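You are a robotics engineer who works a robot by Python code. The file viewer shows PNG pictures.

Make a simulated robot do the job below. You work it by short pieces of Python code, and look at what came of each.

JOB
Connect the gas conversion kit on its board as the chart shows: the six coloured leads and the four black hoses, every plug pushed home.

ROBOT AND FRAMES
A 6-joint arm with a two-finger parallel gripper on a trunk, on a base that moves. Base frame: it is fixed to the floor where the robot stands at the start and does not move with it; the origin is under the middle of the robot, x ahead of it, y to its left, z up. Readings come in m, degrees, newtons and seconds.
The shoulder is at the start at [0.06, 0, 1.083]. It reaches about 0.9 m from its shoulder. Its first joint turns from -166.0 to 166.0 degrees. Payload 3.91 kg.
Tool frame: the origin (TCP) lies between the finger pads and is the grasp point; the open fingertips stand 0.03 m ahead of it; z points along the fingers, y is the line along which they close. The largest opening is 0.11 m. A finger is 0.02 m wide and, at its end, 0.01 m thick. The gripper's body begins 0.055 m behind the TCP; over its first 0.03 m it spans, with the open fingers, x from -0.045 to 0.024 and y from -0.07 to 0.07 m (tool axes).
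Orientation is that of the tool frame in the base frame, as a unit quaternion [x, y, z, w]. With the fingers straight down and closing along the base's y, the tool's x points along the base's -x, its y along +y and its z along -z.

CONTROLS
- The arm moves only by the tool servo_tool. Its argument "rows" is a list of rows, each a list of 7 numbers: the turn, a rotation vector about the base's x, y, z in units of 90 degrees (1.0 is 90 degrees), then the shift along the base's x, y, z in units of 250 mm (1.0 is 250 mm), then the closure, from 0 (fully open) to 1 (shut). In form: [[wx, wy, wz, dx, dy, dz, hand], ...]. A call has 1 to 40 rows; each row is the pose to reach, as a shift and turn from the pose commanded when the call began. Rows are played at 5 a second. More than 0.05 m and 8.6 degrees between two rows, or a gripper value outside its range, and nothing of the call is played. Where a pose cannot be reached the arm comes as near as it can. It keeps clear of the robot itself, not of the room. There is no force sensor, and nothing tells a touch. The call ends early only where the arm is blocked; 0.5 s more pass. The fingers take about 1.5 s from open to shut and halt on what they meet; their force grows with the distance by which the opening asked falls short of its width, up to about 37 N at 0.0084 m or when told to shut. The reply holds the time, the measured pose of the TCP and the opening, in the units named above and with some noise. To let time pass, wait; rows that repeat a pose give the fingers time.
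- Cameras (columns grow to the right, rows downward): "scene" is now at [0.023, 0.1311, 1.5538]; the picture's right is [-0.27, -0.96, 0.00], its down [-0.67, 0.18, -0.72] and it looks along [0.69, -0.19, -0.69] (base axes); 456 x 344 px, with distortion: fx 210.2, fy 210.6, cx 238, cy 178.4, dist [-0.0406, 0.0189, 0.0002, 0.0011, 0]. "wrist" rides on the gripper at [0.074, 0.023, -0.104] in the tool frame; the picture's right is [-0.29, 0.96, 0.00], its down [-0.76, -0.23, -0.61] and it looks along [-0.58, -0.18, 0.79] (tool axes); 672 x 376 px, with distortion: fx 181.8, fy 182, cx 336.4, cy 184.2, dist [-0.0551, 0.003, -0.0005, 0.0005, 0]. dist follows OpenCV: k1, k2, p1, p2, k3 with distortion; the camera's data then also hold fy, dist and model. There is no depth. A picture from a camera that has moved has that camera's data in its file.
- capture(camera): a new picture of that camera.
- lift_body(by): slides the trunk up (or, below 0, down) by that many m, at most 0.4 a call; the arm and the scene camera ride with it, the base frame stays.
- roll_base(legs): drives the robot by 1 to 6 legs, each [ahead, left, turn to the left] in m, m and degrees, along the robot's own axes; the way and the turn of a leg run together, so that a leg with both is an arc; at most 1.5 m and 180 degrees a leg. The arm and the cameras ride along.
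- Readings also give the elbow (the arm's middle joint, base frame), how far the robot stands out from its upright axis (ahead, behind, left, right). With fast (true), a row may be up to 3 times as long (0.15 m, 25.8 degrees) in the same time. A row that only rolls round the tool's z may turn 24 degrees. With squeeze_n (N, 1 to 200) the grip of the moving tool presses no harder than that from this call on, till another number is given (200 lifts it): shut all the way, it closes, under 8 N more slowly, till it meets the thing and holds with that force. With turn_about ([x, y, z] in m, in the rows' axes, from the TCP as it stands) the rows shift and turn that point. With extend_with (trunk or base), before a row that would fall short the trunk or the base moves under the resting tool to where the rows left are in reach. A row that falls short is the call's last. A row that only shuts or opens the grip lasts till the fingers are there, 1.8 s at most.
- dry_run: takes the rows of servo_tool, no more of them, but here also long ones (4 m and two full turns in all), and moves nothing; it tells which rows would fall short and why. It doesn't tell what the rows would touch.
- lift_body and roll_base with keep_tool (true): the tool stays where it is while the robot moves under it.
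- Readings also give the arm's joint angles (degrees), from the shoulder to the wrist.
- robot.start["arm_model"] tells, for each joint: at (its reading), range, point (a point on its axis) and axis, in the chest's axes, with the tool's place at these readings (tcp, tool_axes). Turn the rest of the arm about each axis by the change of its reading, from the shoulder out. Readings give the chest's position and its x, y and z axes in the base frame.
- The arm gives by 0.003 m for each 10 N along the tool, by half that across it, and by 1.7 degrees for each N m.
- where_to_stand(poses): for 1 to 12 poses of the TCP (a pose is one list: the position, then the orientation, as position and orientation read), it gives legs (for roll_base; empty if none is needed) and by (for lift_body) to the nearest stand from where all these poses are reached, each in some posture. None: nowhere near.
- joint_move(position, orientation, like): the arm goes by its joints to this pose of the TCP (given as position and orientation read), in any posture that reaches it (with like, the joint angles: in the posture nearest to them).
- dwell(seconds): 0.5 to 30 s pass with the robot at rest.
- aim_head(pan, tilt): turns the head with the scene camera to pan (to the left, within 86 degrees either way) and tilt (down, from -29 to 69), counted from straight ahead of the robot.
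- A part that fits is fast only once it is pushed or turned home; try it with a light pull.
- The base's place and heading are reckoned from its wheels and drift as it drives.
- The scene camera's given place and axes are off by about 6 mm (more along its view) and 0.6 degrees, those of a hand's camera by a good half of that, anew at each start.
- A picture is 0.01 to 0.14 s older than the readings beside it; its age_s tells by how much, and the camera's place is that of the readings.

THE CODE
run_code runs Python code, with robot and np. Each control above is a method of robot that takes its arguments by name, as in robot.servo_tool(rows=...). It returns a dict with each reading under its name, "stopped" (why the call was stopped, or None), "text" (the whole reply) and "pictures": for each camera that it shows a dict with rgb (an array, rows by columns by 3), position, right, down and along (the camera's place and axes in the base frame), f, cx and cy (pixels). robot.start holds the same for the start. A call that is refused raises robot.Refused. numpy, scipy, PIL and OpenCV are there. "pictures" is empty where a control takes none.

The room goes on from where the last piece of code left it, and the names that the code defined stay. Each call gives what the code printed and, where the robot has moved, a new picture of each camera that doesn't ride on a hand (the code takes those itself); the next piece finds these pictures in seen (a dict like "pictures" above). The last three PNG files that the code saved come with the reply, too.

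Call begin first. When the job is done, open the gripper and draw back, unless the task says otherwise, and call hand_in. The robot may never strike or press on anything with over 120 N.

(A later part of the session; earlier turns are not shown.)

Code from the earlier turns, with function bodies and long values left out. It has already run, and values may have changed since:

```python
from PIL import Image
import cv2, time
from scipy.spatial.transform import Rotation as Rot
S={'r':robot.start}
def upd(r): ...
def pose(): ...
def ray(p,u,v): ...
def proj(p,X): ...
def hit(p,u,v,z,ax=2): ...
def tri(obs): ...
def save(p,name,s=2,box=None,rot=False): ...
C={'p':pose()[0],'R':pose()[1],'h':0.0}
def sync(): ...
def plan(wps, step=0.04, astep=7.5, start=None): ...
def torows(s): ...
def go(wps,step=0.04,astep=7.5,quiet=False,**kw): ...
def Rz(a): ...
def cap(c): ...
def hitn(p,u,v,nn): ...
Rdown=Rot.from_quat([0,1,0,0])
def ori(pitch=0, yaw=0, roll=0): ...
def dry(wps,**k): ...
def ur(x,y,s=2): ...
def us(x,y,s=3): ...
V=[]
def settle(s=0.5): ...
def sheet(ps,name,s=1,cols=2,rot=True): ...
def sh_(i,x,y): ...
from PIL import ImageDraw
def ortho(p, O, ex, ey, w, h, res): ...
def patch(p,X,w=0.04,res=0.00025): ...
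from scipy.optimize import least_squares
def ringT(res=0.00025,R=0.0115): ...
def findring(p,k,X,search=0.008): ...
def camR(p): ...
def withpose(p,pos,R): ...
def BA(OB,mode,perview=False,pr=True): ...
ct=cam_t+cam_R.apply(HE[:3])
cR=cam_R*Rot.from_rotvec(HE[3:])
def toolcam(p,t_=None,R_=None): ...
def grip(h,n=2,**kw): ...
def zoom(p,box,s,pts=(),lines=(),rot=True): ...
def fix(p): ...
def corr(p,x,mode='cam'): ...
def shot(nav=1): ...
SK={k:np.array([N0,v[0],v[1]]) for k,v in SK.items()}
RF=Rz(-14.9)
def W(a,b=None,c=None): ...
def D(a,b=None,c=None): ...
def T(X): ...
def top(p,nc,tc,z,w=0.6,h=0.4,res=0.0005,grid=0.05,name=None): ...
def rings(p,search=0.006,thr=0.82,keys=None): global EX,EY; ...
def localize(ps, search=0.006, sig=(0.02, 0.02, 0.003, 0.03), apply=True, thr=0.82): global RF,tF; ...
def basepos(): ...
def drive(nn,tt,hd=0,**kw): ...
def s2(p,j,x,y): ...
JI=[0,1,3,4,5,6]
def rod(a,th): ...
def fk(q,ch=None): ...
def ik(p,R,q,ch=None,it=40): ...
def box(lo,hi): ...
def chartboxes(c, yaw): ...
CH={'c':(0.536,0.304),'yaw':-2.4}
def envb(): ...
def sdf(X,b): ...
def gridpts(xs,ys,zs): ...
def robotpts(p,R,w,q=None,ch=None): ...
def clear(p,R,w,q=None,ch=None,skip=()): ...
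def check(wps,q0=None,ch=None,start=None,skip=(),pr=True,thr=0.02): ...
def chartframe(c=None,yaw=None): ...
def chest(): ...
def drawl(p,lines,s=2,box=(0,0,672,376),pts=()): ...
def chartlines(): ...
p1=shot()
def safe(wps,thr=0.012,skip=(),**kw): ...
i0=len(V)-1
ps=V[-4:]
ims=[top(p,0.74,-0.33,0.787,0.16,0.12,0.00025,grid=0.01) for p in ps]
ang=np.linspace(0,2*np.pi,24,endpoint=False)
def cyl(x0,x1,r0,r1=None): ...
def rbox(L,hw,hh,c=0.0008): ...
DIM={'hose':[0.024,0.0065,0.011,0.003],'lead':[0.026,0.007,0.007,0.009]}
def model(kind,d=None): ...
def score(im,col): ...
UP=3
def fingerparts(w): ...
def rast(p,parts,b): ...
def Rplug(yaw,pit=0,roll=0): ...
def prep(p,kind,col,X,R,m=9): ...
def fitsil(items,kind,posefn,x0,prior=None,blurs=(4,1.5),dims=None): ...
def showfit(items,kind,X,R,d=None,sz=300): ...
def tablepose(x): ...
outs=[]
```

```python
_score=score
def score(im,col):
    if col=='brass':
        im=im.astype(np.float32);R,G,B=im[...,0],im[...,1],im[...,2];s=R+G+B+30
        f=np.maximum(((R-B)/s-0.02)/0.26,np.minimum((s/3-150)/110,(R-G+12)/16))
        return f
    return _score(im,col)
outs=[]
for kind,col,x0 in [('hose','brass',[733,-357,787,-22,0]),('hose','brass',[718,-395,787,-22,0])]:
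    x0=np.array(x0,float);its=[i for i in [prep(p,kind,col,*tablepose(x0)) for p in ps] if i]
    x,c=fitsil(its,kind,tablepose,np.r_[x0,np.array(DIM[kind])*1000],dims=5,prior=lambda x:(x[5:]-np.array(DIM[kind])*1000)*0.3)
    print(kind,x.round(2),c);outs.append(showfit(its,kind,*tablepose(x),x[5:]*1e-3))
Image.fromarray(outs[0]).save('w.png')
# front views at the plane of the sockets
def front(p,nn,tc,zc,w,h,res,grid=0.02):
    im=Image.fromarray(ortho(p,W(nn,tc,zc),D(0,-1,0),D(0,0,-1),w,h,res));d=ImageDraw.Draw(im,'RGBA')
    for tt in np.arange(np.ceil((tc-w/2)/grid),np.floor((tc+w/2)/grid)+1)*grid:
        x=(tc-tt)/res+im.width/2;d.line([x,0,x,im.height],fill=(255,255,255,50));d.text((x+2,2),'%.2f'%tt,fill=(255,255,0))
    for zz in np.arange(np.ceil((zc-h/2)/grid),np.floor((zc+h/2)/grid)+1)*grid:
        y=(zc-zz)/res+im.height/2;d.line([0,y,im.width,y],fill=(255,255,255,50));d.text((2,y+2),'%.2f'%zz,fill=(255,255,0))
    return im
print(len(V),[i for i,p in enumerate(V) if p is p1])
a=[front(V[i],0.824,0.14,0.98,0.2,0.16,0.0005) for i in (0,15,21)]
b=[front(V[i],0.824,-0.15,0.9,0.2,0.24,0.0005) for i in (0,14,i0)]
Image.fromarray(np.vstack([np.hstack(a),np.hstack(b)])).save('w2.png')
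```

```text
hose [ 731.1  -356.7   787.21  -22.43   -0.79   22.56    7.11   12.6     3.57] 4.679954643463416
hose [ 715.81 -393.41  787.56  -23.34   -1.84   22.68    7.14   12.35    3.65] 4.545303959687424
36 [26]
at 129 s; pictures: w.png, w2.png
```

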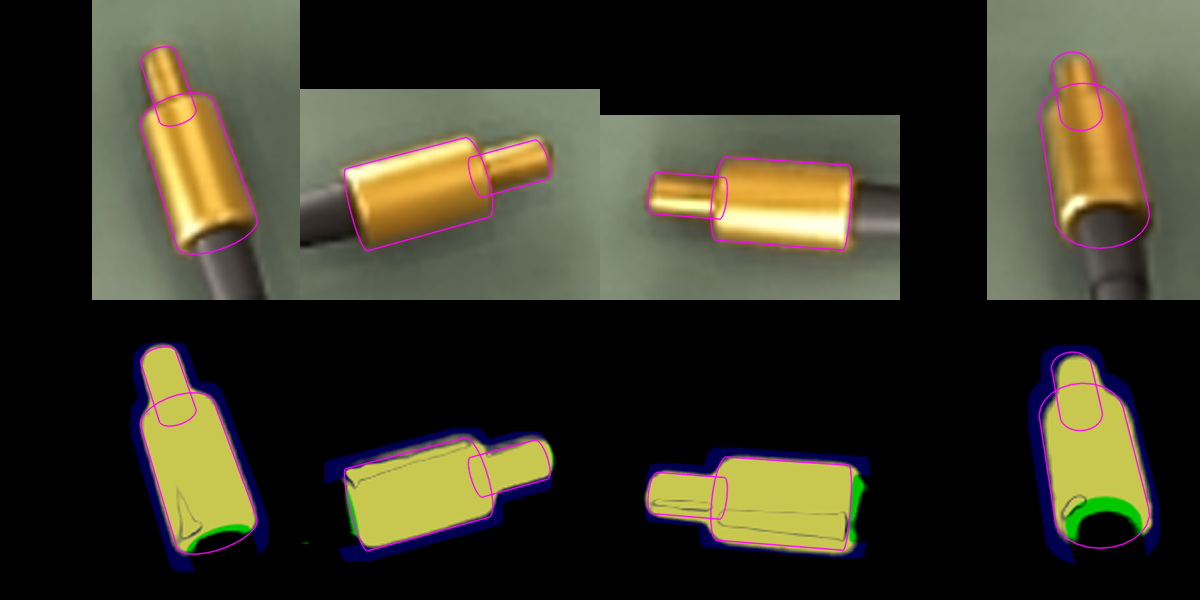

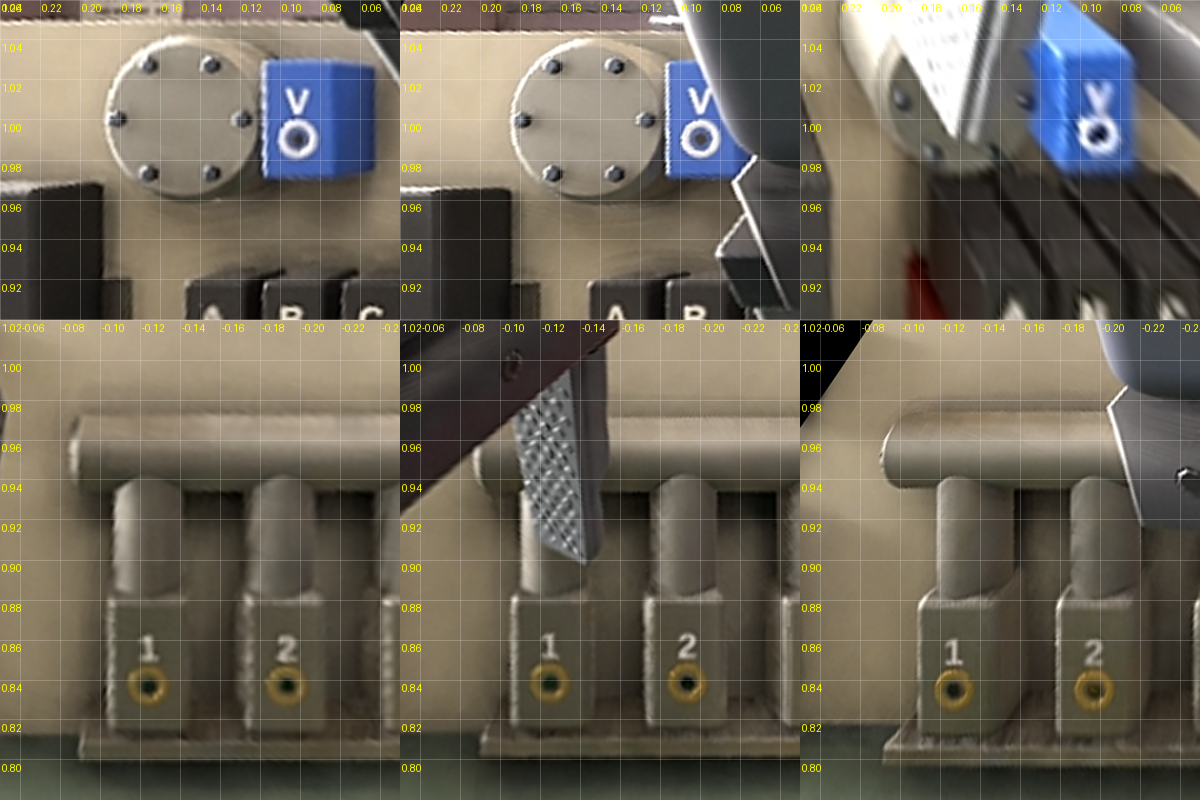

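```python
DIM['hose']=[0.0228,0.007,0.0123,0.0035]
PITCH=28.0;ZA=0.787
def grasp_rel(a=PITCH,back=0.012,clr=0.0012):
    # tool pose in plug frame (x along pin, z up, origin at front face centre)
    Rt=Rot.from_euler('y',-a,degrees=True)*Rdown
    tip=np.array([-back,0,-0.007+clr+0.01*np.sin(np.radians(a))])
    return tip-Rt.apply([0,0,0.03]),Rt
def toolfor(X,Rp,rel=None):
    pt,Rt=rel or grasp_rel();return X+Rp.apply(pt),Rp*Rt
def chest_at(nn,tt,z=1.142,hd=0): return (W(nn,tt,0)*[1,1,0]+[0,0,z],(RF*Rz(hd)).as_matrix())
def qseed(p,R,ch):
    az=np.degrees(np.arctan2(*(ch[1].T@(p-ch[0]))[[1,0]]));yw=np.degrees(np.arctan2(*(ch[1].T@R.apply([-1,0,0]))[[1,0]]))
    return [-az,60,0,70,0,35,float(np.clip((az-yw+180)%360-180,-160,160))]
def evalpose(p,R,ch,w=0.014):
    q,e=ik(p,R,qseed(p,R,ch),ch,80);c=clear(p,R,w,q,ch)
    return q,e,c
for k in ['C1','C4','CV','HA','RA','HD','M4','V']:
    for nb,tb in [(0.09,SK[k][1]+d) for d in(-0.3,0,0.3)]:
        ch=chest_at(nb,tb);p_,R_=toolfor(W(SK[k]-[0.03,0,0]),RF)
        q,e,c=evalpose(p_,R_,ch);print(k,'tb %.2f'%tb,q[JI].round(0),'%.4f'%e,{a[0]+'/'+a[1]:round(v*1000) for a,v in c.items() if v<0.05 and a[1]=='chart'})
```

```text
C1 tb 0.09 [-30.  75.  50. -25.  33.  49.] 0.0001 {'wrist/chart': 34, 'fore/chart': 16}
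C1 tb 0.39 [-0. 65. 72. -0. 14.  0.] 0.0000 {'fore/chart': 27}
C1 tb 0.69 [ 30.  75.  50.  25.  33. -49.] 0.0001 {'wrist/chart': 35, 'fore/chart': 14}
C4 tb -0.04 [-30.  75.  50. -25.  33.  49.] 0.0001 {'wrist/chart': 39, 'fore/chart': 20}
C4 tb 0.26 [-0. 65. 72. -0. 14.  0.] 0.0000 {'fore/chart': 31}
C4 tb 0.56 [ 30.  75.  50.  25.  33. -49.] 0.0001 {'wrist/chart': 41, 'fore/chart': 18}
CV tb 0.07 [-30.  67.  52. -22.  38.  45.] 0.0000 {}
CV tb 0.37 [-0. 57. 74. -0. 21.  0.] 0.0000 {}
CV tb 0.67 [ 30.  67.  52.  22.  38. -45.] 0.0000 {}
HA tb -0.17 [-30.  77.  49. -26.  32.  50.] 0.0002 {'wrist/chart': 47, 'fore/chart': 7}
HA tb 0.13 [-0. 68. 71. -0. 12.  0.] 0.0000 {'fore/chart': 22}
HA tb 0.43 [ 30.  77.  49.  26.  32. -50.] 0.0002 {'wrist/chart': 49, 'fore/chart': 5}
RA tb -0.17 [-30.  71.  51. -24.  35.  47.] 0.0001 {'fore/chart': 47}
RA tb 0.13 [-0. 61. 74. -0. 17.  0.] 0.0002 {}
RA tb 0.43 [ 30.  71.  52.  24.  35. -47.] 0.0001 {'fore/chart': 45}
HD tb -0.29 [-30.  77.  49. -26.  32.  50.] 0.0002 {'fore/chart': 43}
HD tb 0.01 [-0. 68. 71. -0. 12.  0.] 0.0000 {'fore/chart': 33}
HD tb 0.31 [ 30.  77.  49.  26.  32. -50.] 0.0002 {'fore/chart': 9}
M4 tb -0.64 [-30.  76.  50. -26.  33.  49.] 0.0001 {}
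M4 tb -0.34 [-0. 67. 72. -0. 13.  0.] 0.0000 {}
M4 tb -0.04 [ 30.  76.  50.  26.  32. -49.] 0.0001 {}
V tb -0.21 [-30.  60.  52. -19.  45.  41.] 0.0000 {}
V tb 0.09 [-0. 49. 74. -0. 29.  0.] 0.0001 {}
V tb 0.39 [ 30.  60.  52.  19.  45. -41.] 0.0000 {}
at 129 s; pictures: none, as the robot has not moved
```

```python
safe([(W(0.66,-0.3,1.0),None,0.6),(W(0.58,-0.22,1.2),ori(10,0,-30),0.6)])
drive(0.02,0.29)
safe([(W(0.6,0.27,1.16),ori(-10,0,-90),0.6)]);settle();p=shot();localize([p],0.02)
o,Rl=chartframe();g=o+Rl.apply([0.003,0,0.305-0.012]);Rg=ori(-30,CH['yaw'],-90)
safe([(W(g+Rl.apply([0,0,0.05])),Rg,0.6)]);settle();p=shot();localize([p],0.01)
drawl(p,chartlines()).save('w.png')
```

```text
t=132 p [ 0.4963 -0.3716  1.1983] err mm [-0.5  0.6 -1.1] deg [ 0.1 -0.2 -0.1] w 0.0436 J [2.1, 16.6, 0.0, 85.2, 0.5, 68.2, -32.1]
base (array([0.0164, 0.2654]), np.float64(-0.5070335244980164)) None tcp [0.5129 0.253  1.2004]
t=139 p [0.6432 0.094  1.1581] err mm [-0.5 -1.7 -1.3] deg [-0.1  0.2  0. ] w 0.0436 J [-0.2, 42.9, 0.0, 53.6, -0.1, 93.6, -90.0]
loc: 10 rings d mm [ 0.2 -2.5  1.4] yaw -0.24 rms 0.17
t=140 p [0.6216 0.0917 1.0765] err mm [-0.6  0.3  0.1] deg [-0.2  0.2  0. ] w 0.0436 J [1.1, 56.2, 0.0, 48.5, 0.5, 105.4, -88.6]
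loc: 6 rings d mm [-0.8  0.2  0.4] yaw 0.04 rms 0.22
at 141 s; pictures: scene, w.png
```

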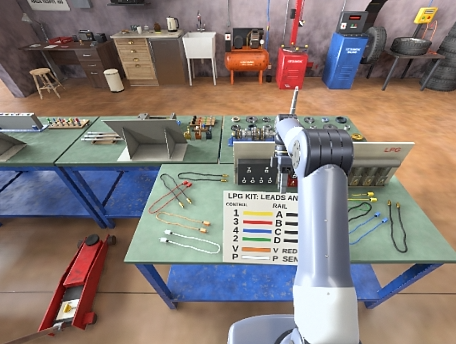

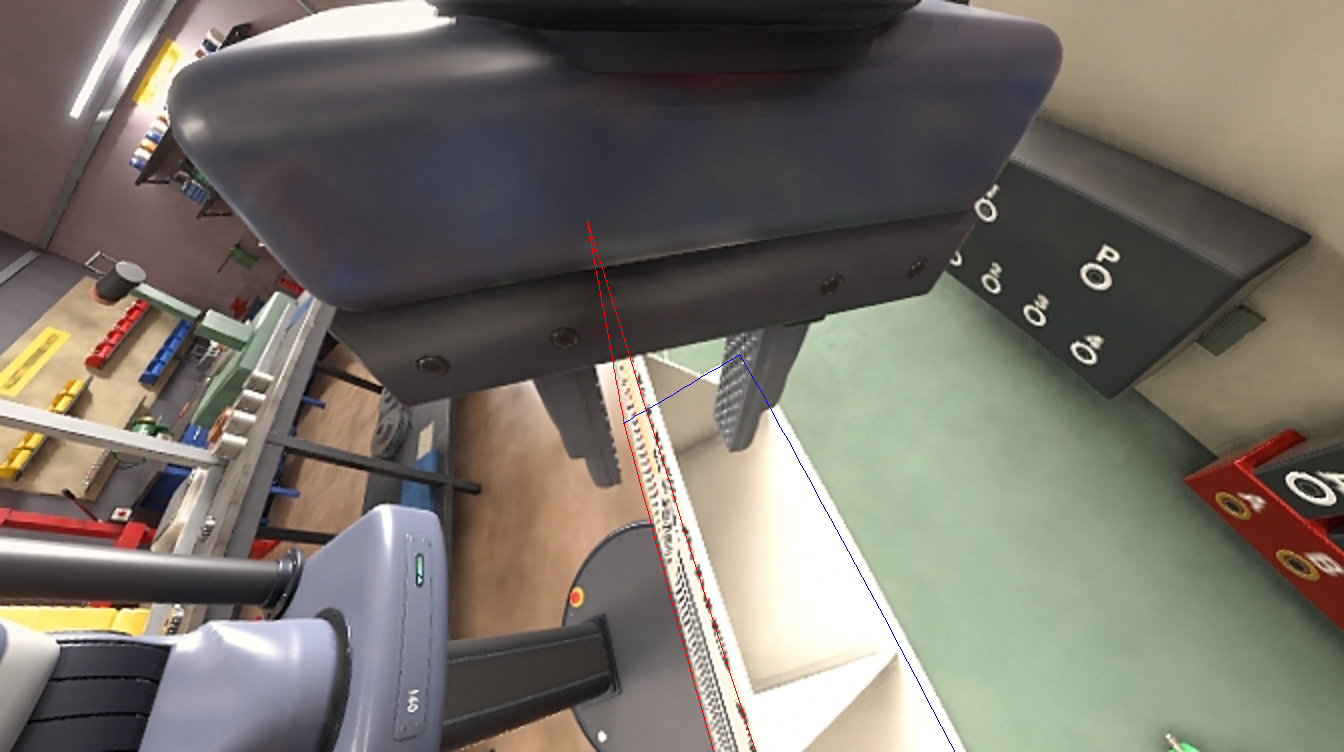

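```python
CH['c']=(CH['c'][0]+0.002,CH['c'][1])
def chart_tool(c,yaw,dz=0):
    o,Rl=chartframe(c,yaw);return W(o+Rl.apply([0.003,0,0.305-0.012])+[0,0,dz]),ori(-30,yaw,-90)
def c_from_centre(m,yaw): return tuple((np.r_[m,0]-Rz(yaw).apply([0.095,0,0]))[:2])
sync();gp,gR=chart_tool(CH['c'],CH['yaw'])
go([(gp,gR,0.6,0.02)]);settle();sync()
go([(gp,gR,0.8),(None,None,0.9),(None,None,1.0),(None,None,1.0),(None,None,1.0)]);settle()
c_old=CH['c'];CH['c']=None
wps=[(*chart_tool(c_old,CH['yaw'],0.04),1.0,0.01)]
for a in np.linspace(0,1,31):
    yw=CH['yaw']*(1-a)-180*a;wps.append((*chart_tool(c_from_centre([0.503+0.03*np.sin(np.pi*a)-0.01*a,0.269],yw),yw,0.04),1.0))
wps.append((*chart_tool(c_from_centre([0.493,0.269],-180),-180,0.008),1.0,0.01))
check(wps);d=dry(wps);print(d)
if d.startswith('every') and 0.001<S['r']['width']<0.006:
    go(wps,astep=6.5);settle();p=shot();save(p,'w.png',2,rot=True)
```

```text
t=142 p [0.6    0.0982 1.0342] err mm [ 0.5 -0.4  0.7] deg [-0.2  0.1 -0. ] w 0.0436 J [1.0, 55.5, 0.0, 57.9, 0.5, 96.6, -88.6]
t=144 p [0.5987 0.098  1.0334] err mm [-0.8 -0.6 -0.1] deg [-0.3 -0.  -0.1] w 0.0026 J [1.0, 55.3, 0.0, 58.4, 0.6, 96.2, -88.5]
ikerr 0.0002 jump 12 lim 14 q [ -0.  16. 126.  -1.   8.  92.] {}
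every row is in reach
t=154 p [0.4878 0.136  1.0413] err mm [ 0.5  0.2 -0.2] deg [0.2 0.4 0.1] w 0.0026 J [-0.1, 15.7, 0.0, 125.3, 0.3, 9.4, 89.9]
at 154 s; pictures: scene, w.png
```

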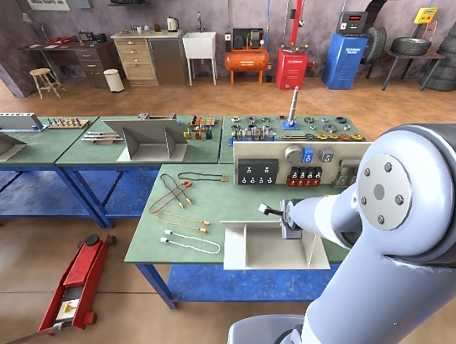

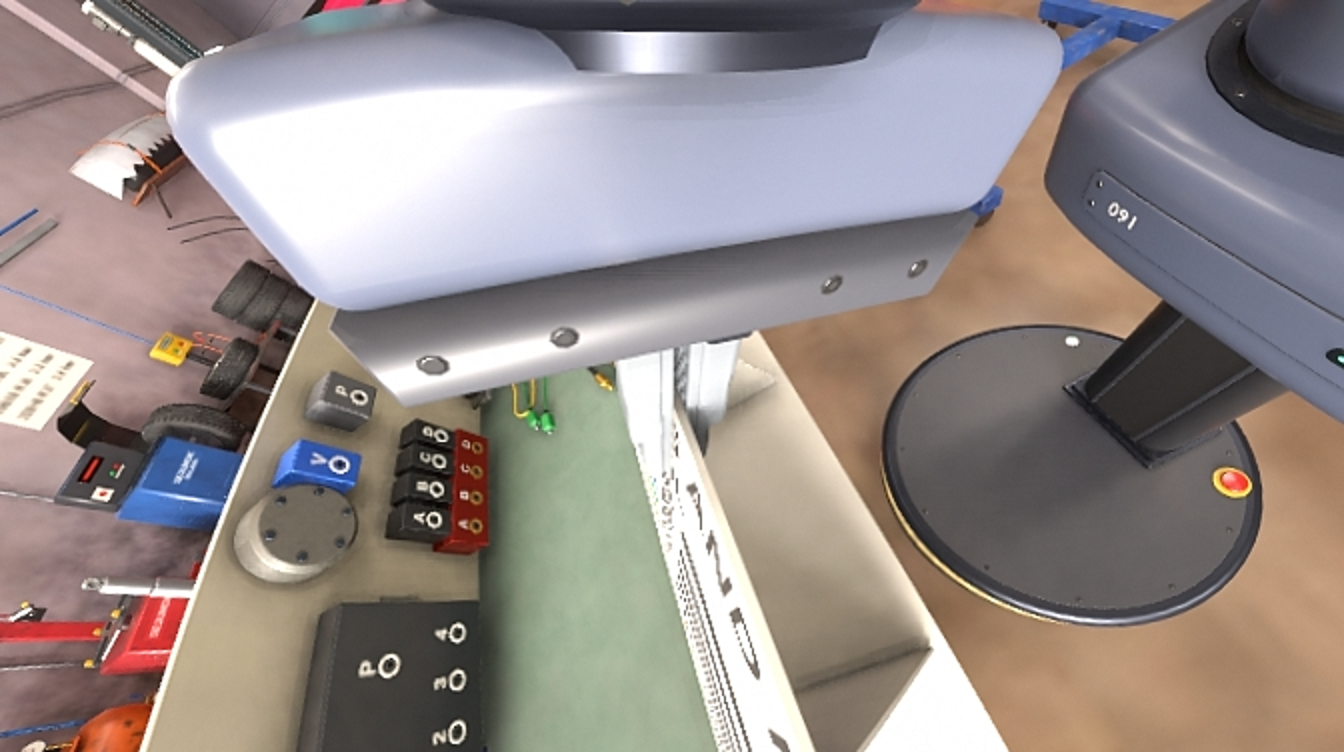

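```python
cN=c_from_centre([0.493,0.269],-180)
go([(*chart_tool(cN,-180,-0.0005),1.0,0.002)]);settle()
go([(None,None,0.9),(None,None,0.75),(None,None,0.6)])
CH['c']=cN;CH['yaw']=-180;o,Rl=chartframe();gp,gR=chart_tool(cN,-180)
go([(gp+RF.apply(Rl.apply([0,0,0.06])),None,0.6,0.02)]);settle();p=shot();localize([p],0.01)
drawl(p,chartlines()).save('w.png')
safe([(W(0.46,0.27,1.2),ori(20,0,80),0.6),(W(0.55,0.2,1.2),ori(20,0,0),0.6)])
```

```text
t=156 p [0.4878 0.1363 1.0327] err mm [ 0.5  0.5 -0.3] deg [ 0.3  0.  -0.1] w 0.0026 J [-0.1, 17.3, 0.0, 125.9, 1.6, 6.8, 88.6]
t=157 p [0.4865 0.1358 1.0333] err mm [-0.8  0.   0.3] deg [0.3 0.5 0. ] w 0.0435 J [0.0, 17.4, 0.0, 125.6, 1.4, 7.5, 88.8]
t=159 p [0.4572 0.1428 1.0844] err mm [-1.2 -0.9 -1. ] deg [0.2 0.4 0.1] w 0.0435 J [-0.1, 3.9, 0.0, 127.4, 0.4, 19.2, 89.8]
loc: 10 rings d mm [-1.5 -2.4 -1.6] yaw -0.16 rms 0.09
t=163 p [0.5763 0.0396 1.198 ] err mm [ 1.7  0.9 -1.6] deg [-0.5  0.2 -0. ] w 0.0435 J [9.7, 18.0, 0.0, 85.2, 3.3, 57.0, -10.7]
at 163 s; pictures: scene, w.png
```

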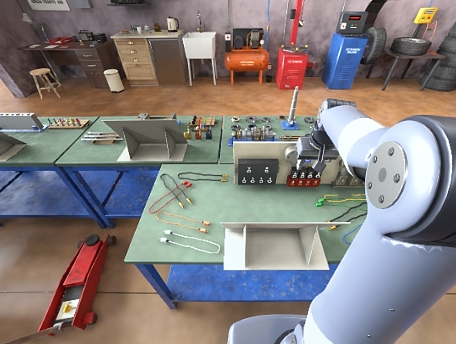

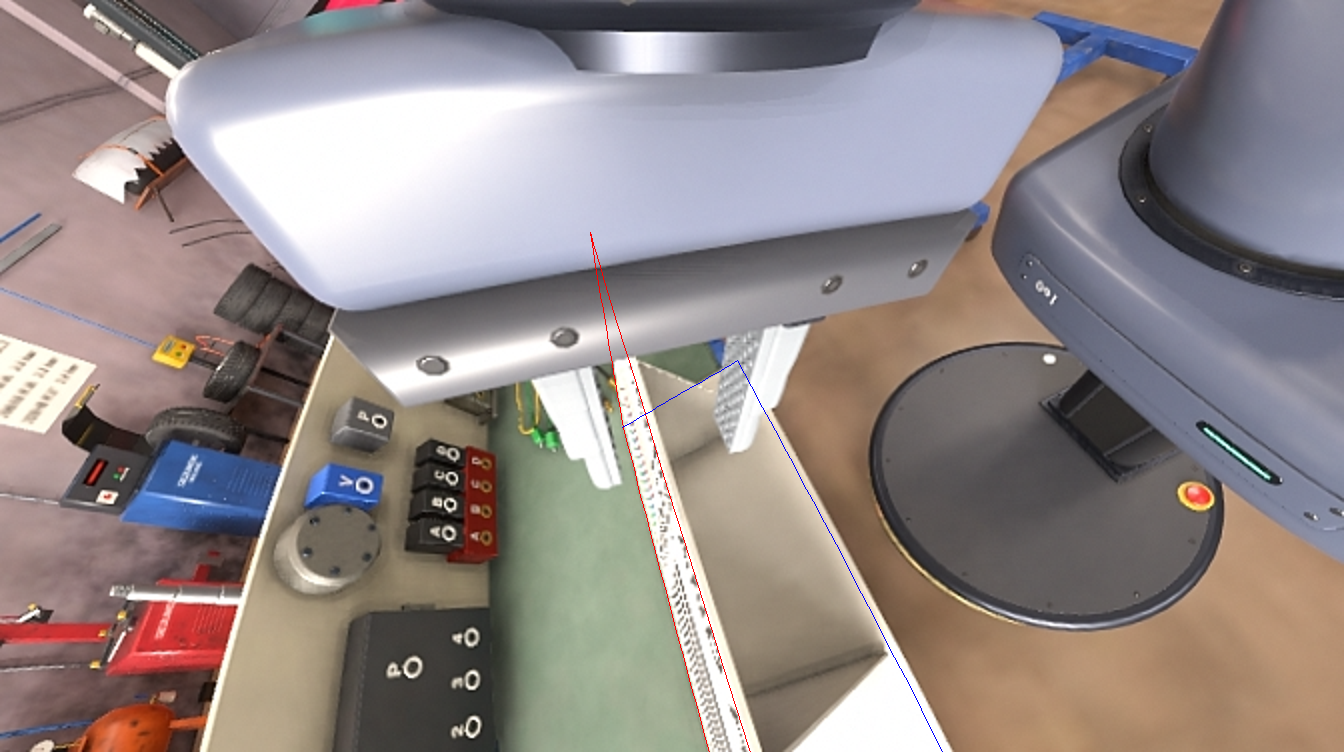

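```python
def hw(w): return 1-w/0.11
def meas():
    # fused tool pose from the last picture
    p=V[-1];R=camR(p)*cR.inv();return p['position']-R.apply(ct),R
def rebase():
    C['p'],C['R']=meas()
def fitplug(ps,kind,col,x0,zsig=0.4,show='w.png',wide=False):
    x0=np.array(x0,float)
    if wide:
        best=None;it=prep(ps[-1],kind,col,*tablepose(x0),m=25)
        if it is not None:
            for dy in range(-30,31,10):
                x=x0+[0,0,0,dy,0];X,R=tablepose(x);m=rast(it['p'],[X+R.apply(a) for a in model(kind)[0]],it['b'])
                k=m-0.7*(cv2.dilate(m,np.ones((11,11)))-m);f=(it['f']*it['care']+0.4*(1-it['care'])).astype(np.float32);pad=45
                sc=cv2.matchTemplate(cv2.copyMakeBorder(f,pad,pad,pad,pad,cv2.BORDER_CONSTANT,value=0),k.astype(np.float32),cv2.TM_CCORR)/m.sum()
                yy,xx=np.mgrid[-pad:pad+1,-pad:pad+1];sc=sc-0.15*(xx**2+yy**2)/pad**2-0.05*(dy/30)**2
                j=np.unravel_index(sc.argmax(),sc.shape)
                if best is None or sc[j]>best[0]:
                    cm=X+R.apply([-0.012,0,0]);uv=proj(it['p'],cm)[0]+[(j[1]-pad)/UP,(j[0]-pad)/UP]
                    x[:2]+=(T(hit(it['p'],*uv,cm[2]))-T(cm))[:2]*1000;best=(sc[j],x)
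            x0=best[1]
    its=[i for i in [prep(p,kind,col,*tablepose(x0)) for p in ps] if i]
    z0,p0=x0[2],x0[4]
    x,c=fitsil(its,kind,tablepose,x0,prior=lambda x:np.array([(x[2]-z0)/zsig,(x[4]-p0)/(zsig*2)])*2)
    print('plug',x.round(1),'cost %.1f'%c)
    if show: Image.fromarray(showfit(its,kind,*tablepose(x))).save(show)
    return x
def grasp_pose(x,dyaw=0,roll=0,up=0.0,a=PITCH,w=0.014,back=0.012):
    lift=abs(np.sin(np.radians(roll)))*(w/2+0.005)
    X=W(x[:3]*1e-3+[0,0,lift]);Rp=RF*Rplug(x[3]+dyaw,0,roll)
    # keep the middle of the body fixed under a yaw offset
    X=X+(RF*Rplug(x[3])).apply([-back,0,0])-Rp.apply([-back,0,0])
    p,R=toolfor(X,Rp,grasp_rel(a,back));return p+[0,0,up],R
FT=[('finger','table')]
drive(0.10,-0.12)
safe([(W(0.70,-0.2,1.0),ori(20,-30),hw(0.03))]);settle();p=shot();localize([p],0.02);localize([p])
xY=np.array([744.5,-294.3,787,-98,0])
for dy,ro in[(0,0),(8,6),(8,-6)]:
    print(dy,ro);check([(*grasp_pose(xY,dy,ro,0.035),hw(0.03)),(*grasp_pose(xY,dy,ro),hw(0.03))],thr=0.03)
```

```text
base (array([ 0.1037, -0.1138]), np.float64(0.15668640223747765)) None tcp [ 0.6305 -0.1821  1.1981]
t=168 p [ 0.6134 -0.387   0.9979] err mm [ 0.9 -0.2 -1.7] deg [-0.2  0.2  0.1] w 0.0302 J [6.1, 44.6, 0.0, 83.4, -14.4, 34.5, 34.3]
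loc: 3 rings d mm [ 0.8  1.  -0.1] yaw -0.10 rms 0.02
loc: 4 rings d mm [-0.1  0.  -0. ] yaw 0.05 rms 0.03
0 0
ikerr 0.0000 jump 8 lim 36 q [  6.  82.  46. -34.  58. 112.] {'finger/table': 1, 'body/parts': -9, 'cam/parts': 9, 'neck/parts': 21, 'wrist/parts': 16, 'fore/parts': 14}
8 6
ikerr 0.0000 jump 8 lim 41 q [  6.  77.  58. -41.  44. 116.] {'finger/table': 0, 'body/parts': 13}
8 -6
ikerr 0.0000 jump 8 lim 36 q [  5.  82.  44. -33.  61. 101.] {'finger/table': 0, 'body/parts': -11, 'cam/parts': 18, 'neck/parts': 16, 'wrist/parts': 11, 'fore/parts': 8}
at 169 s; pictures: scene
```

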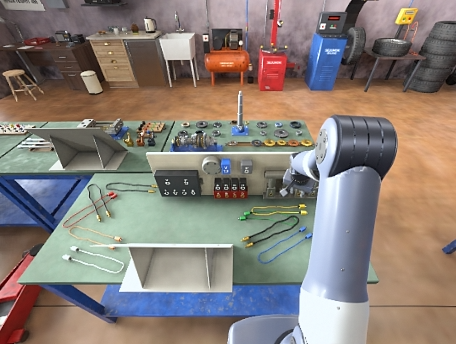

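```python
safe([(W(0.72,-0.26,0.9),grasp_pose(xY,8,6)[1],hw(0.03)),(*grasp_pose(xY,8,6,0.03),hw(0.03))],thr=0.01);settle();p=shot(2)
localize([p],0.006,sig=(0.002,0.002,0.001,0.002))
xY=fitplug([p],'lead','yellow',xY,wide=True)
save(p,'w2.png',2,rot=True)
```

```text
t=171 p [ 0.6352 -0.4632  0.8431] err mm [-2.1  0.3  0.1] deg [-0.   0.3 -0.1] w 0.0302 J [5.9, 73.2, 0.0, 59.8, -39.9, 45.7, 113.7]
loc: 2 rings d mm [-0.6 -0.4  0.2] yaw -0.01 rms 0.04
plug [ 744.3 -294.3  787.   -96.4   -0. ] cost 9.7
at 172 s; pictures: scene, w.png, w2.png
```

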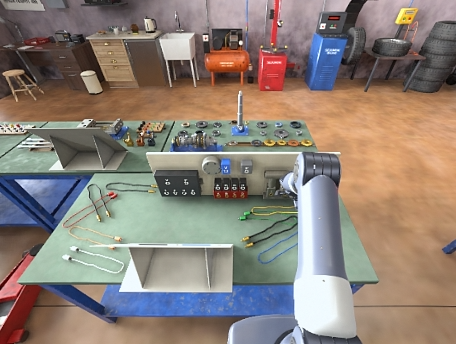

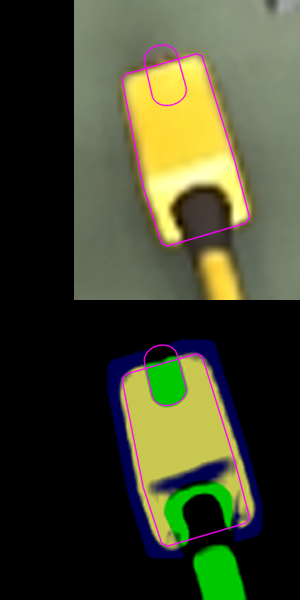

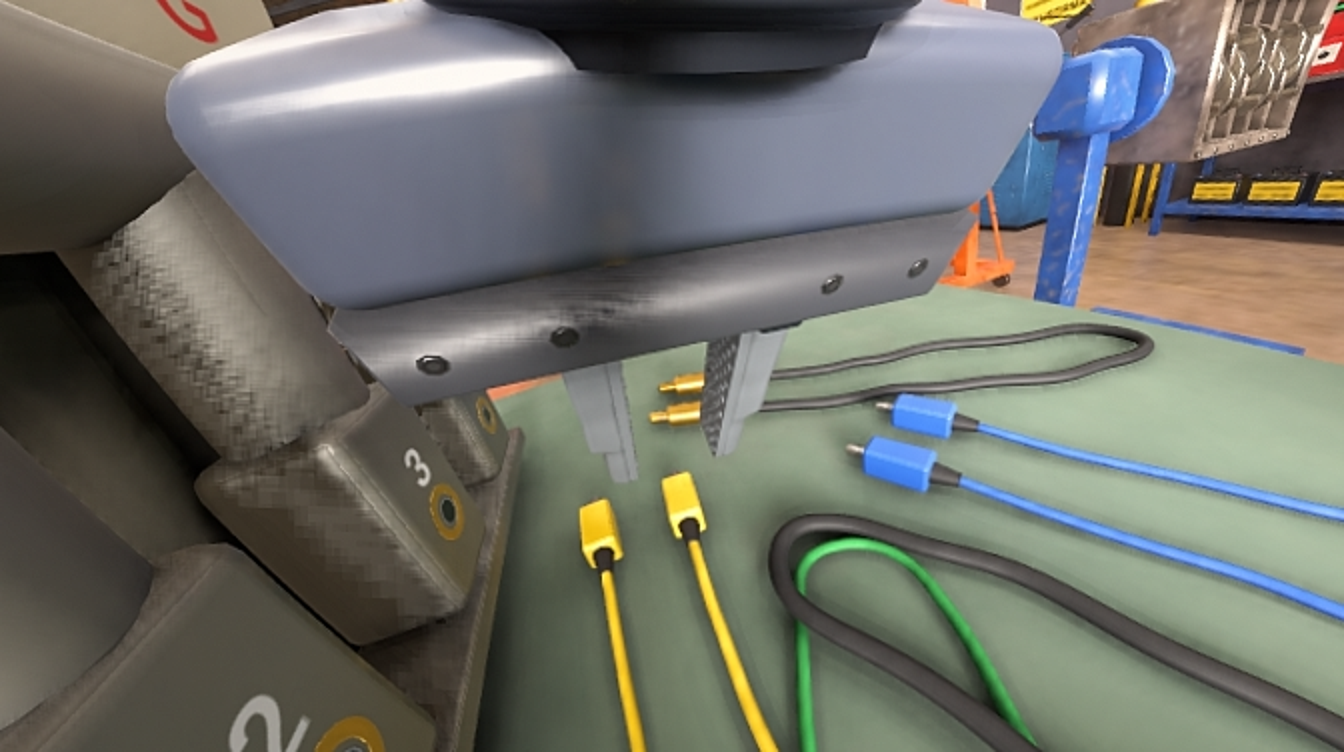

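```python
_prep=prep
def prep(p,kind,col,X,R,m=9):
    it=_prep(p,kind,col,X,R,m)
    if it is not None: it['f']=cv2.morphologyEx(it['f'],cv2.MORPH_CLOSE,cv2.getStructuringElement(cv2.MORPH_ELLIPSE,(11,11)))
    return it
def fitsil(items,kind,posefn,x0,prior=None,blurs=(4,1.5),dims=None):
    x=np.array(x0,float)
    for sg in blurs:
        X,R=posefn(x);dc=model(kind)[1]
        for it in items:
            cx=R.inv().apply(it['p']['position']-X)[0]
            dd_=[a for j,a in enumerate(dc) if not(kind=='lead' and j==1 and cx<0)]
            it['c2']=it['care']*(1-rast(it['p'],[X+R.apply(a) for a in dd_],it['b']))
            near=cv2.dilate(rast(it['p'],[X+R.apply(a) for a in model(kind)[0]],it['b']),np.ones((int(sg*5)+7,)*2))
            it['c2']*=near
        def res(x):
            X,R=posefn(x);fg=model(kind,None if dims is None else x[dims:]*1e-3)[0];out=[]
            for it in items:
                m=rast(it['p'],[X+R.apply(a) for a in fg],it['b'])
                out.append(cv2.GaussianBlur((m-it['f'])*it['c2'],(0,0),sg)[::2,::2].ravel())
            if prior is not None: out.append(prior(x))
            return np.concatenate(out)
        def jac(x):
            return np.stack([(res(x+e*0.25)-res(x-e*0.25))/0.5 for e in np.eye(len(x))],1)
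        s=least_squares(res,x,jac,max_nfev=14,xtol=1e-4);x=s.x
    return x,float(np.sqrt(2*s.cost/len(items)))
def reach(p,R,h=None,step=0.01,tol=0.0007,n=3,nav=1,pr=True):
    # go to a pose and trim by the fused reading
    for i in range(n):
        rebase();go([(p,R,h,step)],quiet=True);settle();shot(nav);mp,mR=meas()
        e=RF.inv().apply(mp-p);ea=np.degrees((mR*R.inv()).as_rotvec())
        if pr: print(' reach err',(e*1000).round(1),ea.round(1))
        if np.linalg.norm(e)<tol: break
    return V[-1]
def close():
    h=C['h'];go([(None,None,hw(0.02)),(None,None,hw(0.014)),(None,None,hw(0.008)),(None,None,1.0),(None,None,1.0),(None,None,1.0)],quiet=True);settle();print('width',S['r']['width'])
gp,gR=grasp_pose(xY,8,6)
reach(gp+[0,0,0.006],gR,n=1);reach(gp,gR,step=0.004,n=1);pa=V[-1]
close();pb=shot(2);print(RF.inv().apply(meas()[0]-gp)*1000)
bx=(290,95,400,185)
Image.fromarray(np.hstack([np.array(zoom(q,bx,6)) for q in(pa,pb)])).save('w.png')
```

```text
reach err [ 1.9 -1.6 -0.7] [-0.  -0.1 -0.1]
 reach err [ 0.4 -0.8  1. ] [ 0.1 -0.1 -0.2]
width 0.0132
[ 0.0496 -0.2609  0.0713]
at 177 s; pictures: scene, w.png
```

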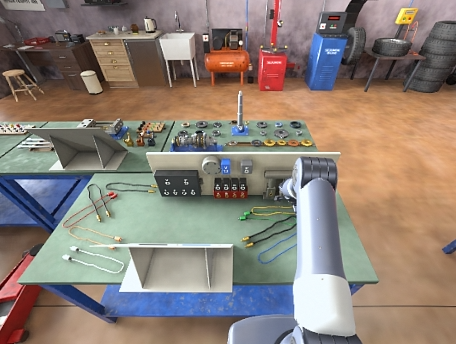

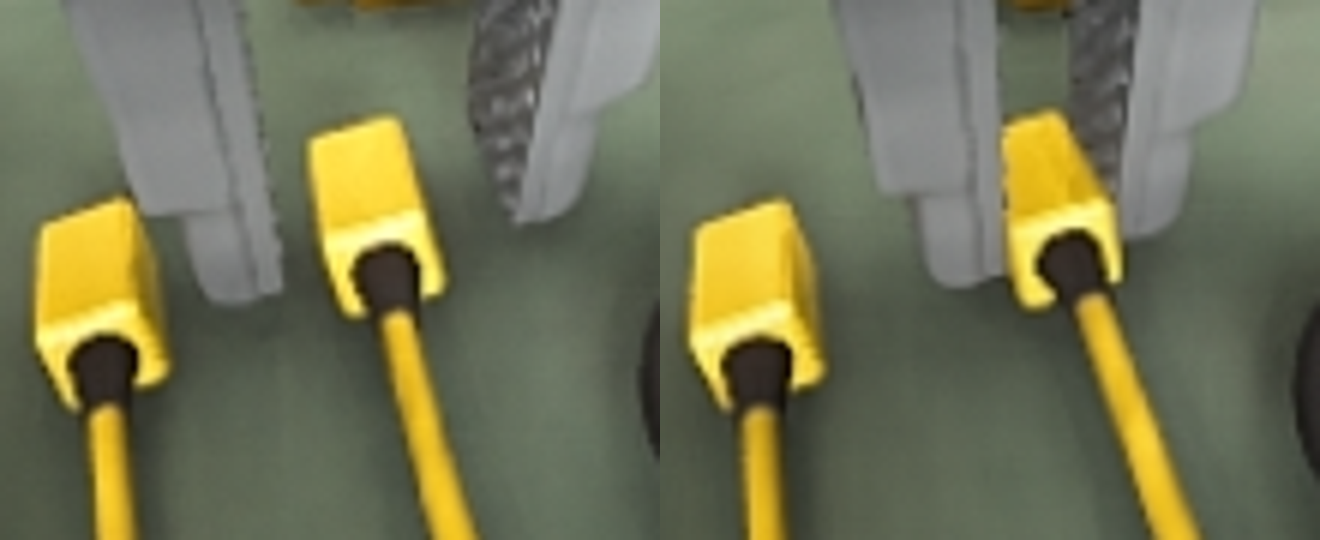

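```python
def nomplug(a=PITCH,back=0.012):
    pt,Rt=grasp_rel(a,back);return Rt.inv().apply(-pt),Rt.inv()
HOLD={}
def inhand(ps,kind,col,x0=(0,0,0,0,0),sig=(2,0.4,0.7,1.0,2.0),show='w.png',a=PITCH,back=0.012):
    X0,R0=nomplug(a,back)
    def pf(x): return X0+R0.apply(x[:3]*1e-3),R0*Rplug(x[3],x[4])
    x0=np.array(x0,float);its=[]
    for p in ps:
        q=toolcam(p);it=prep(q,kind,col,*pf(x0))
        it['care']=1-cv2.dilate(rast(q,fingerparts(p['w'])[2:],it['b']),np.ones((3,3)));its.append(it)
    x,c=fitsil(its,kind,pf,x0,prior=lambda x:(x-x0)/np.array(sig)*2/np.sqrt(1/len(ps)),blurs=(3,1.5))
    print('inhand',x.round(2),'cost %.1f'%c)
    if show: Image.fromarray(showfit(its,kind,*pf(x),sz=450)).save(show)
    HOLD.update(X=pf(x)[0],R=pf(x)[1],x=x,kind=kind,col=col);return x
go([(C['p']+D(-0.01,0,0.03),None,1.0,0.01)]);settle();pc=shot(3)
inhand([pb,pc],'lead','yellow',sig=(20,4,7,10,20),show=None)
inhand([pb,pc],'lead','yellow')
```

```text
t=178 p [ 0.626  -0.4596  0.8442] err mm [-0.1  1.2  1. ] deg [-0.1  0.   0.5] w 0.0132 J [6.0, 71.6, 0.0, 63.7, -41.9, 42.8, 114.4]
inhand [-1.52  0.17  2.78  0.2   6.86] cost 7.9
inhand [-0.25 -0.11  0.17  0.06  0.49] cost 7.2
at 179 s; pictures: scene, w.png
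```

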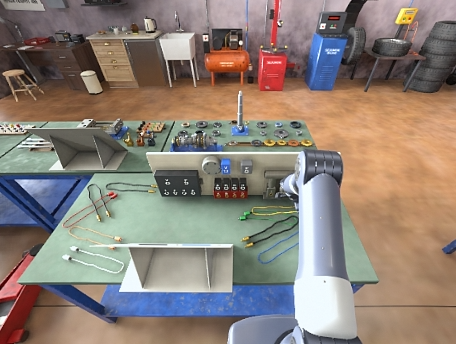

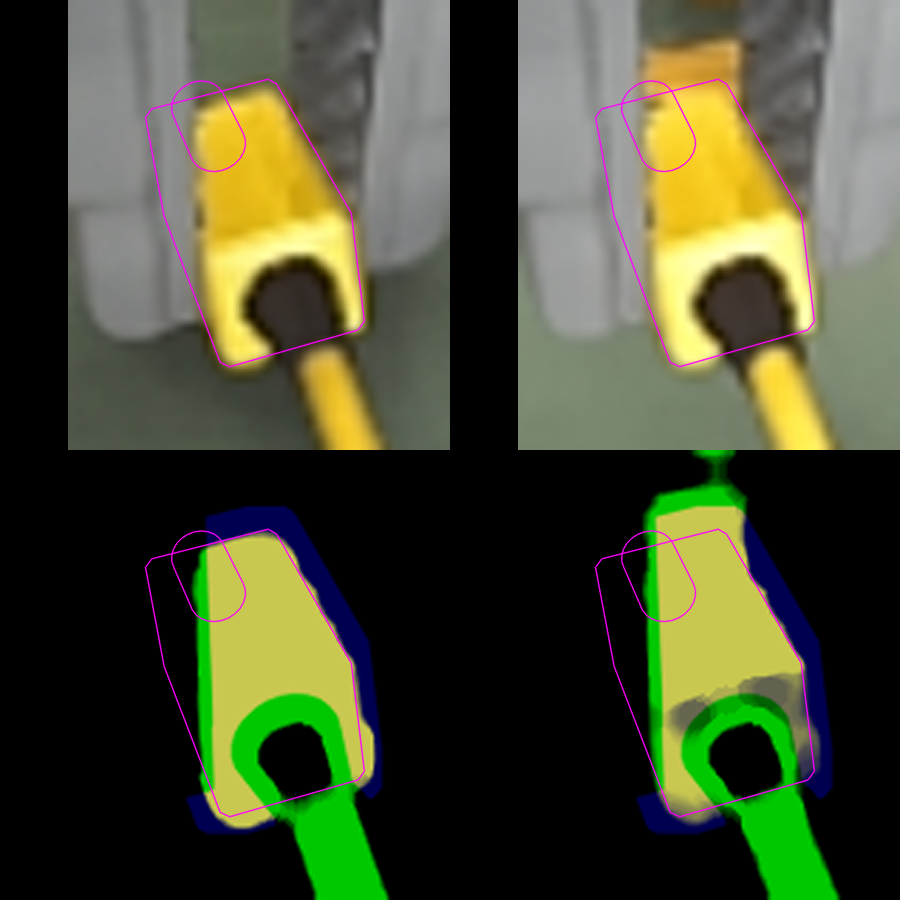

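```python
wps=[(W(0.72,-0.24,0.93),ori(28,-80),1.0),(W(0.70,-0.18,1.1),ori(28,-30),1.0),(W(0.68,-0.15,1.40),ori(28,0),1.0)]
safe(wps,step=0.03);settle(1.0);p=shot(3);save(p,'w2.png',2,rot=True)
inhand([p],'lead','yellow',sig=(20,4,7,10,20),show=None)
inhand([pb,p],'lead','yellow')
save(cap('scene'),'s.png',3)
```

```text
t=184 p [ 0.6091 -0.332   1.3998] err mm [2.1 0.7 0.1] deg [0.1 0.1 0. ] w 0.0132 J [4.8, 20.3, 0.0, 49.4, 2.3, 82.3, -4.7]
inhand [-16.6    3.45  11.1    0.48   7.15] cost 12.1
inhand [-1.54 -0.08 -0.01  0.21  0.78] cost 7.8
at 190 s; pictures: scene, w2.png, w.png, s.png
```

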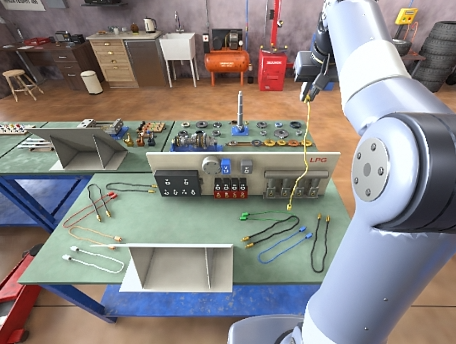

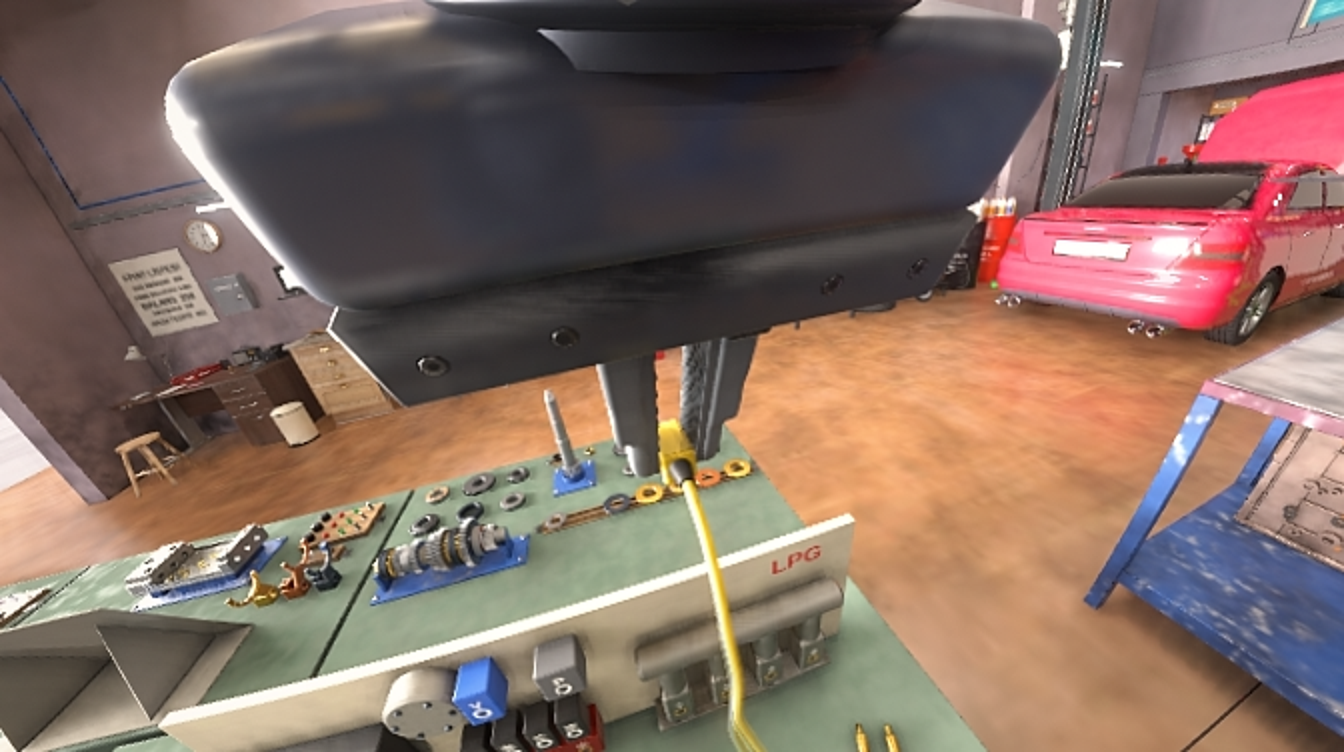

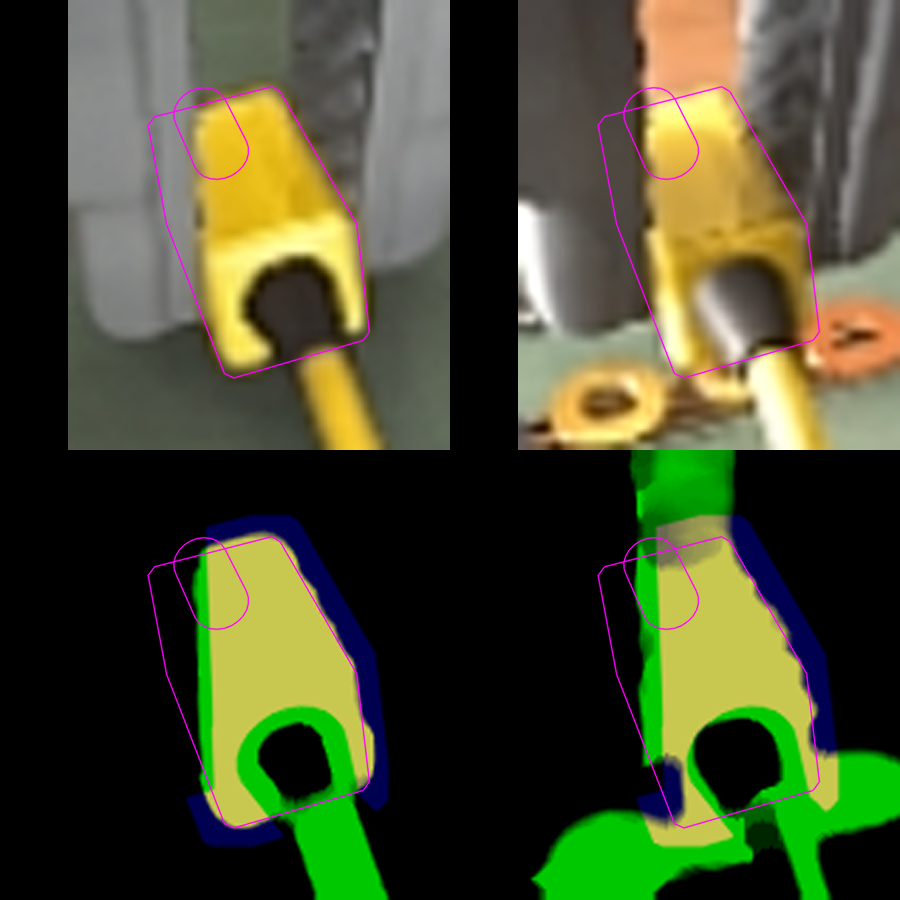

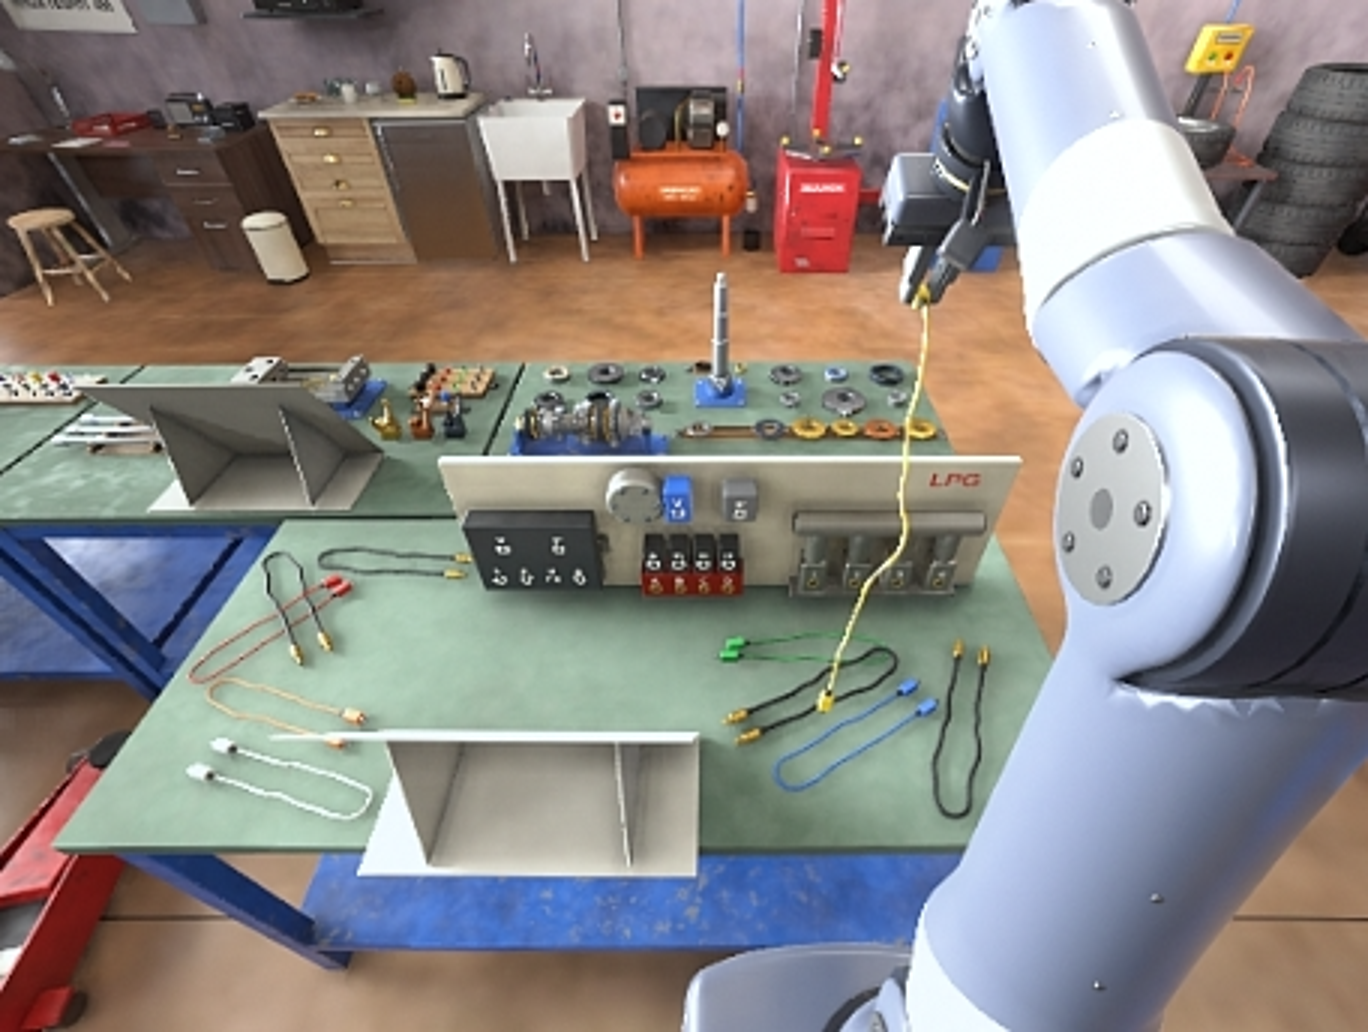

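```python
inhand([pb],'lead','yellow',sig=(20,4,7,10,20),show=None)
inhand([pb],'lead','yellow',show=None)
def hitT(p,u,v,ax,val):
    o,d=ray(p,u,v);o=T(o);d=RF.inv().apply(d);return o+d*(val-o[ax])/d[ax]
sa=cap('scene')
for zz in (0.79,0.82,0.85): print(hitT(sa,*us(825,701),2,zz))
safe([(W(0.745,-0.12,1.40),ori(28,0),1.0)],step=0.015);settle(1.0)
sb=cap('scene')
drive(0.10,0.33);settle(1.5)
sc_=cap('scene');save(sc_,'s.png',3)
```

```text
inhand [-3.24  0.25  1.45  0.01  0.33] cost 2.5
inhand [-1.27 -0.11  0.06  0.17  0.46] cost 3.3
[ 0.6304 -0.1223  0.79  ]
[ 0.6121 -0.1164  0.82  ]
[ 0.5938 -0.1105  0.85  ]
t=197 p [ 0.6786 -0.3205  1.3998] err mm [0.9 0.7 0.1] deg [0.1 0.1 0. ] w 0.0132 J [0.6, 32.6, 0.0, 32.0, 0.3, 87.3, -0.6]
base (array([0.1032, 0.3267]), np.float64(-0.49342244955432335)) None tcp [0.7443 0.3168 1.3994]
at 207 s; pictures: scene, s.png
```

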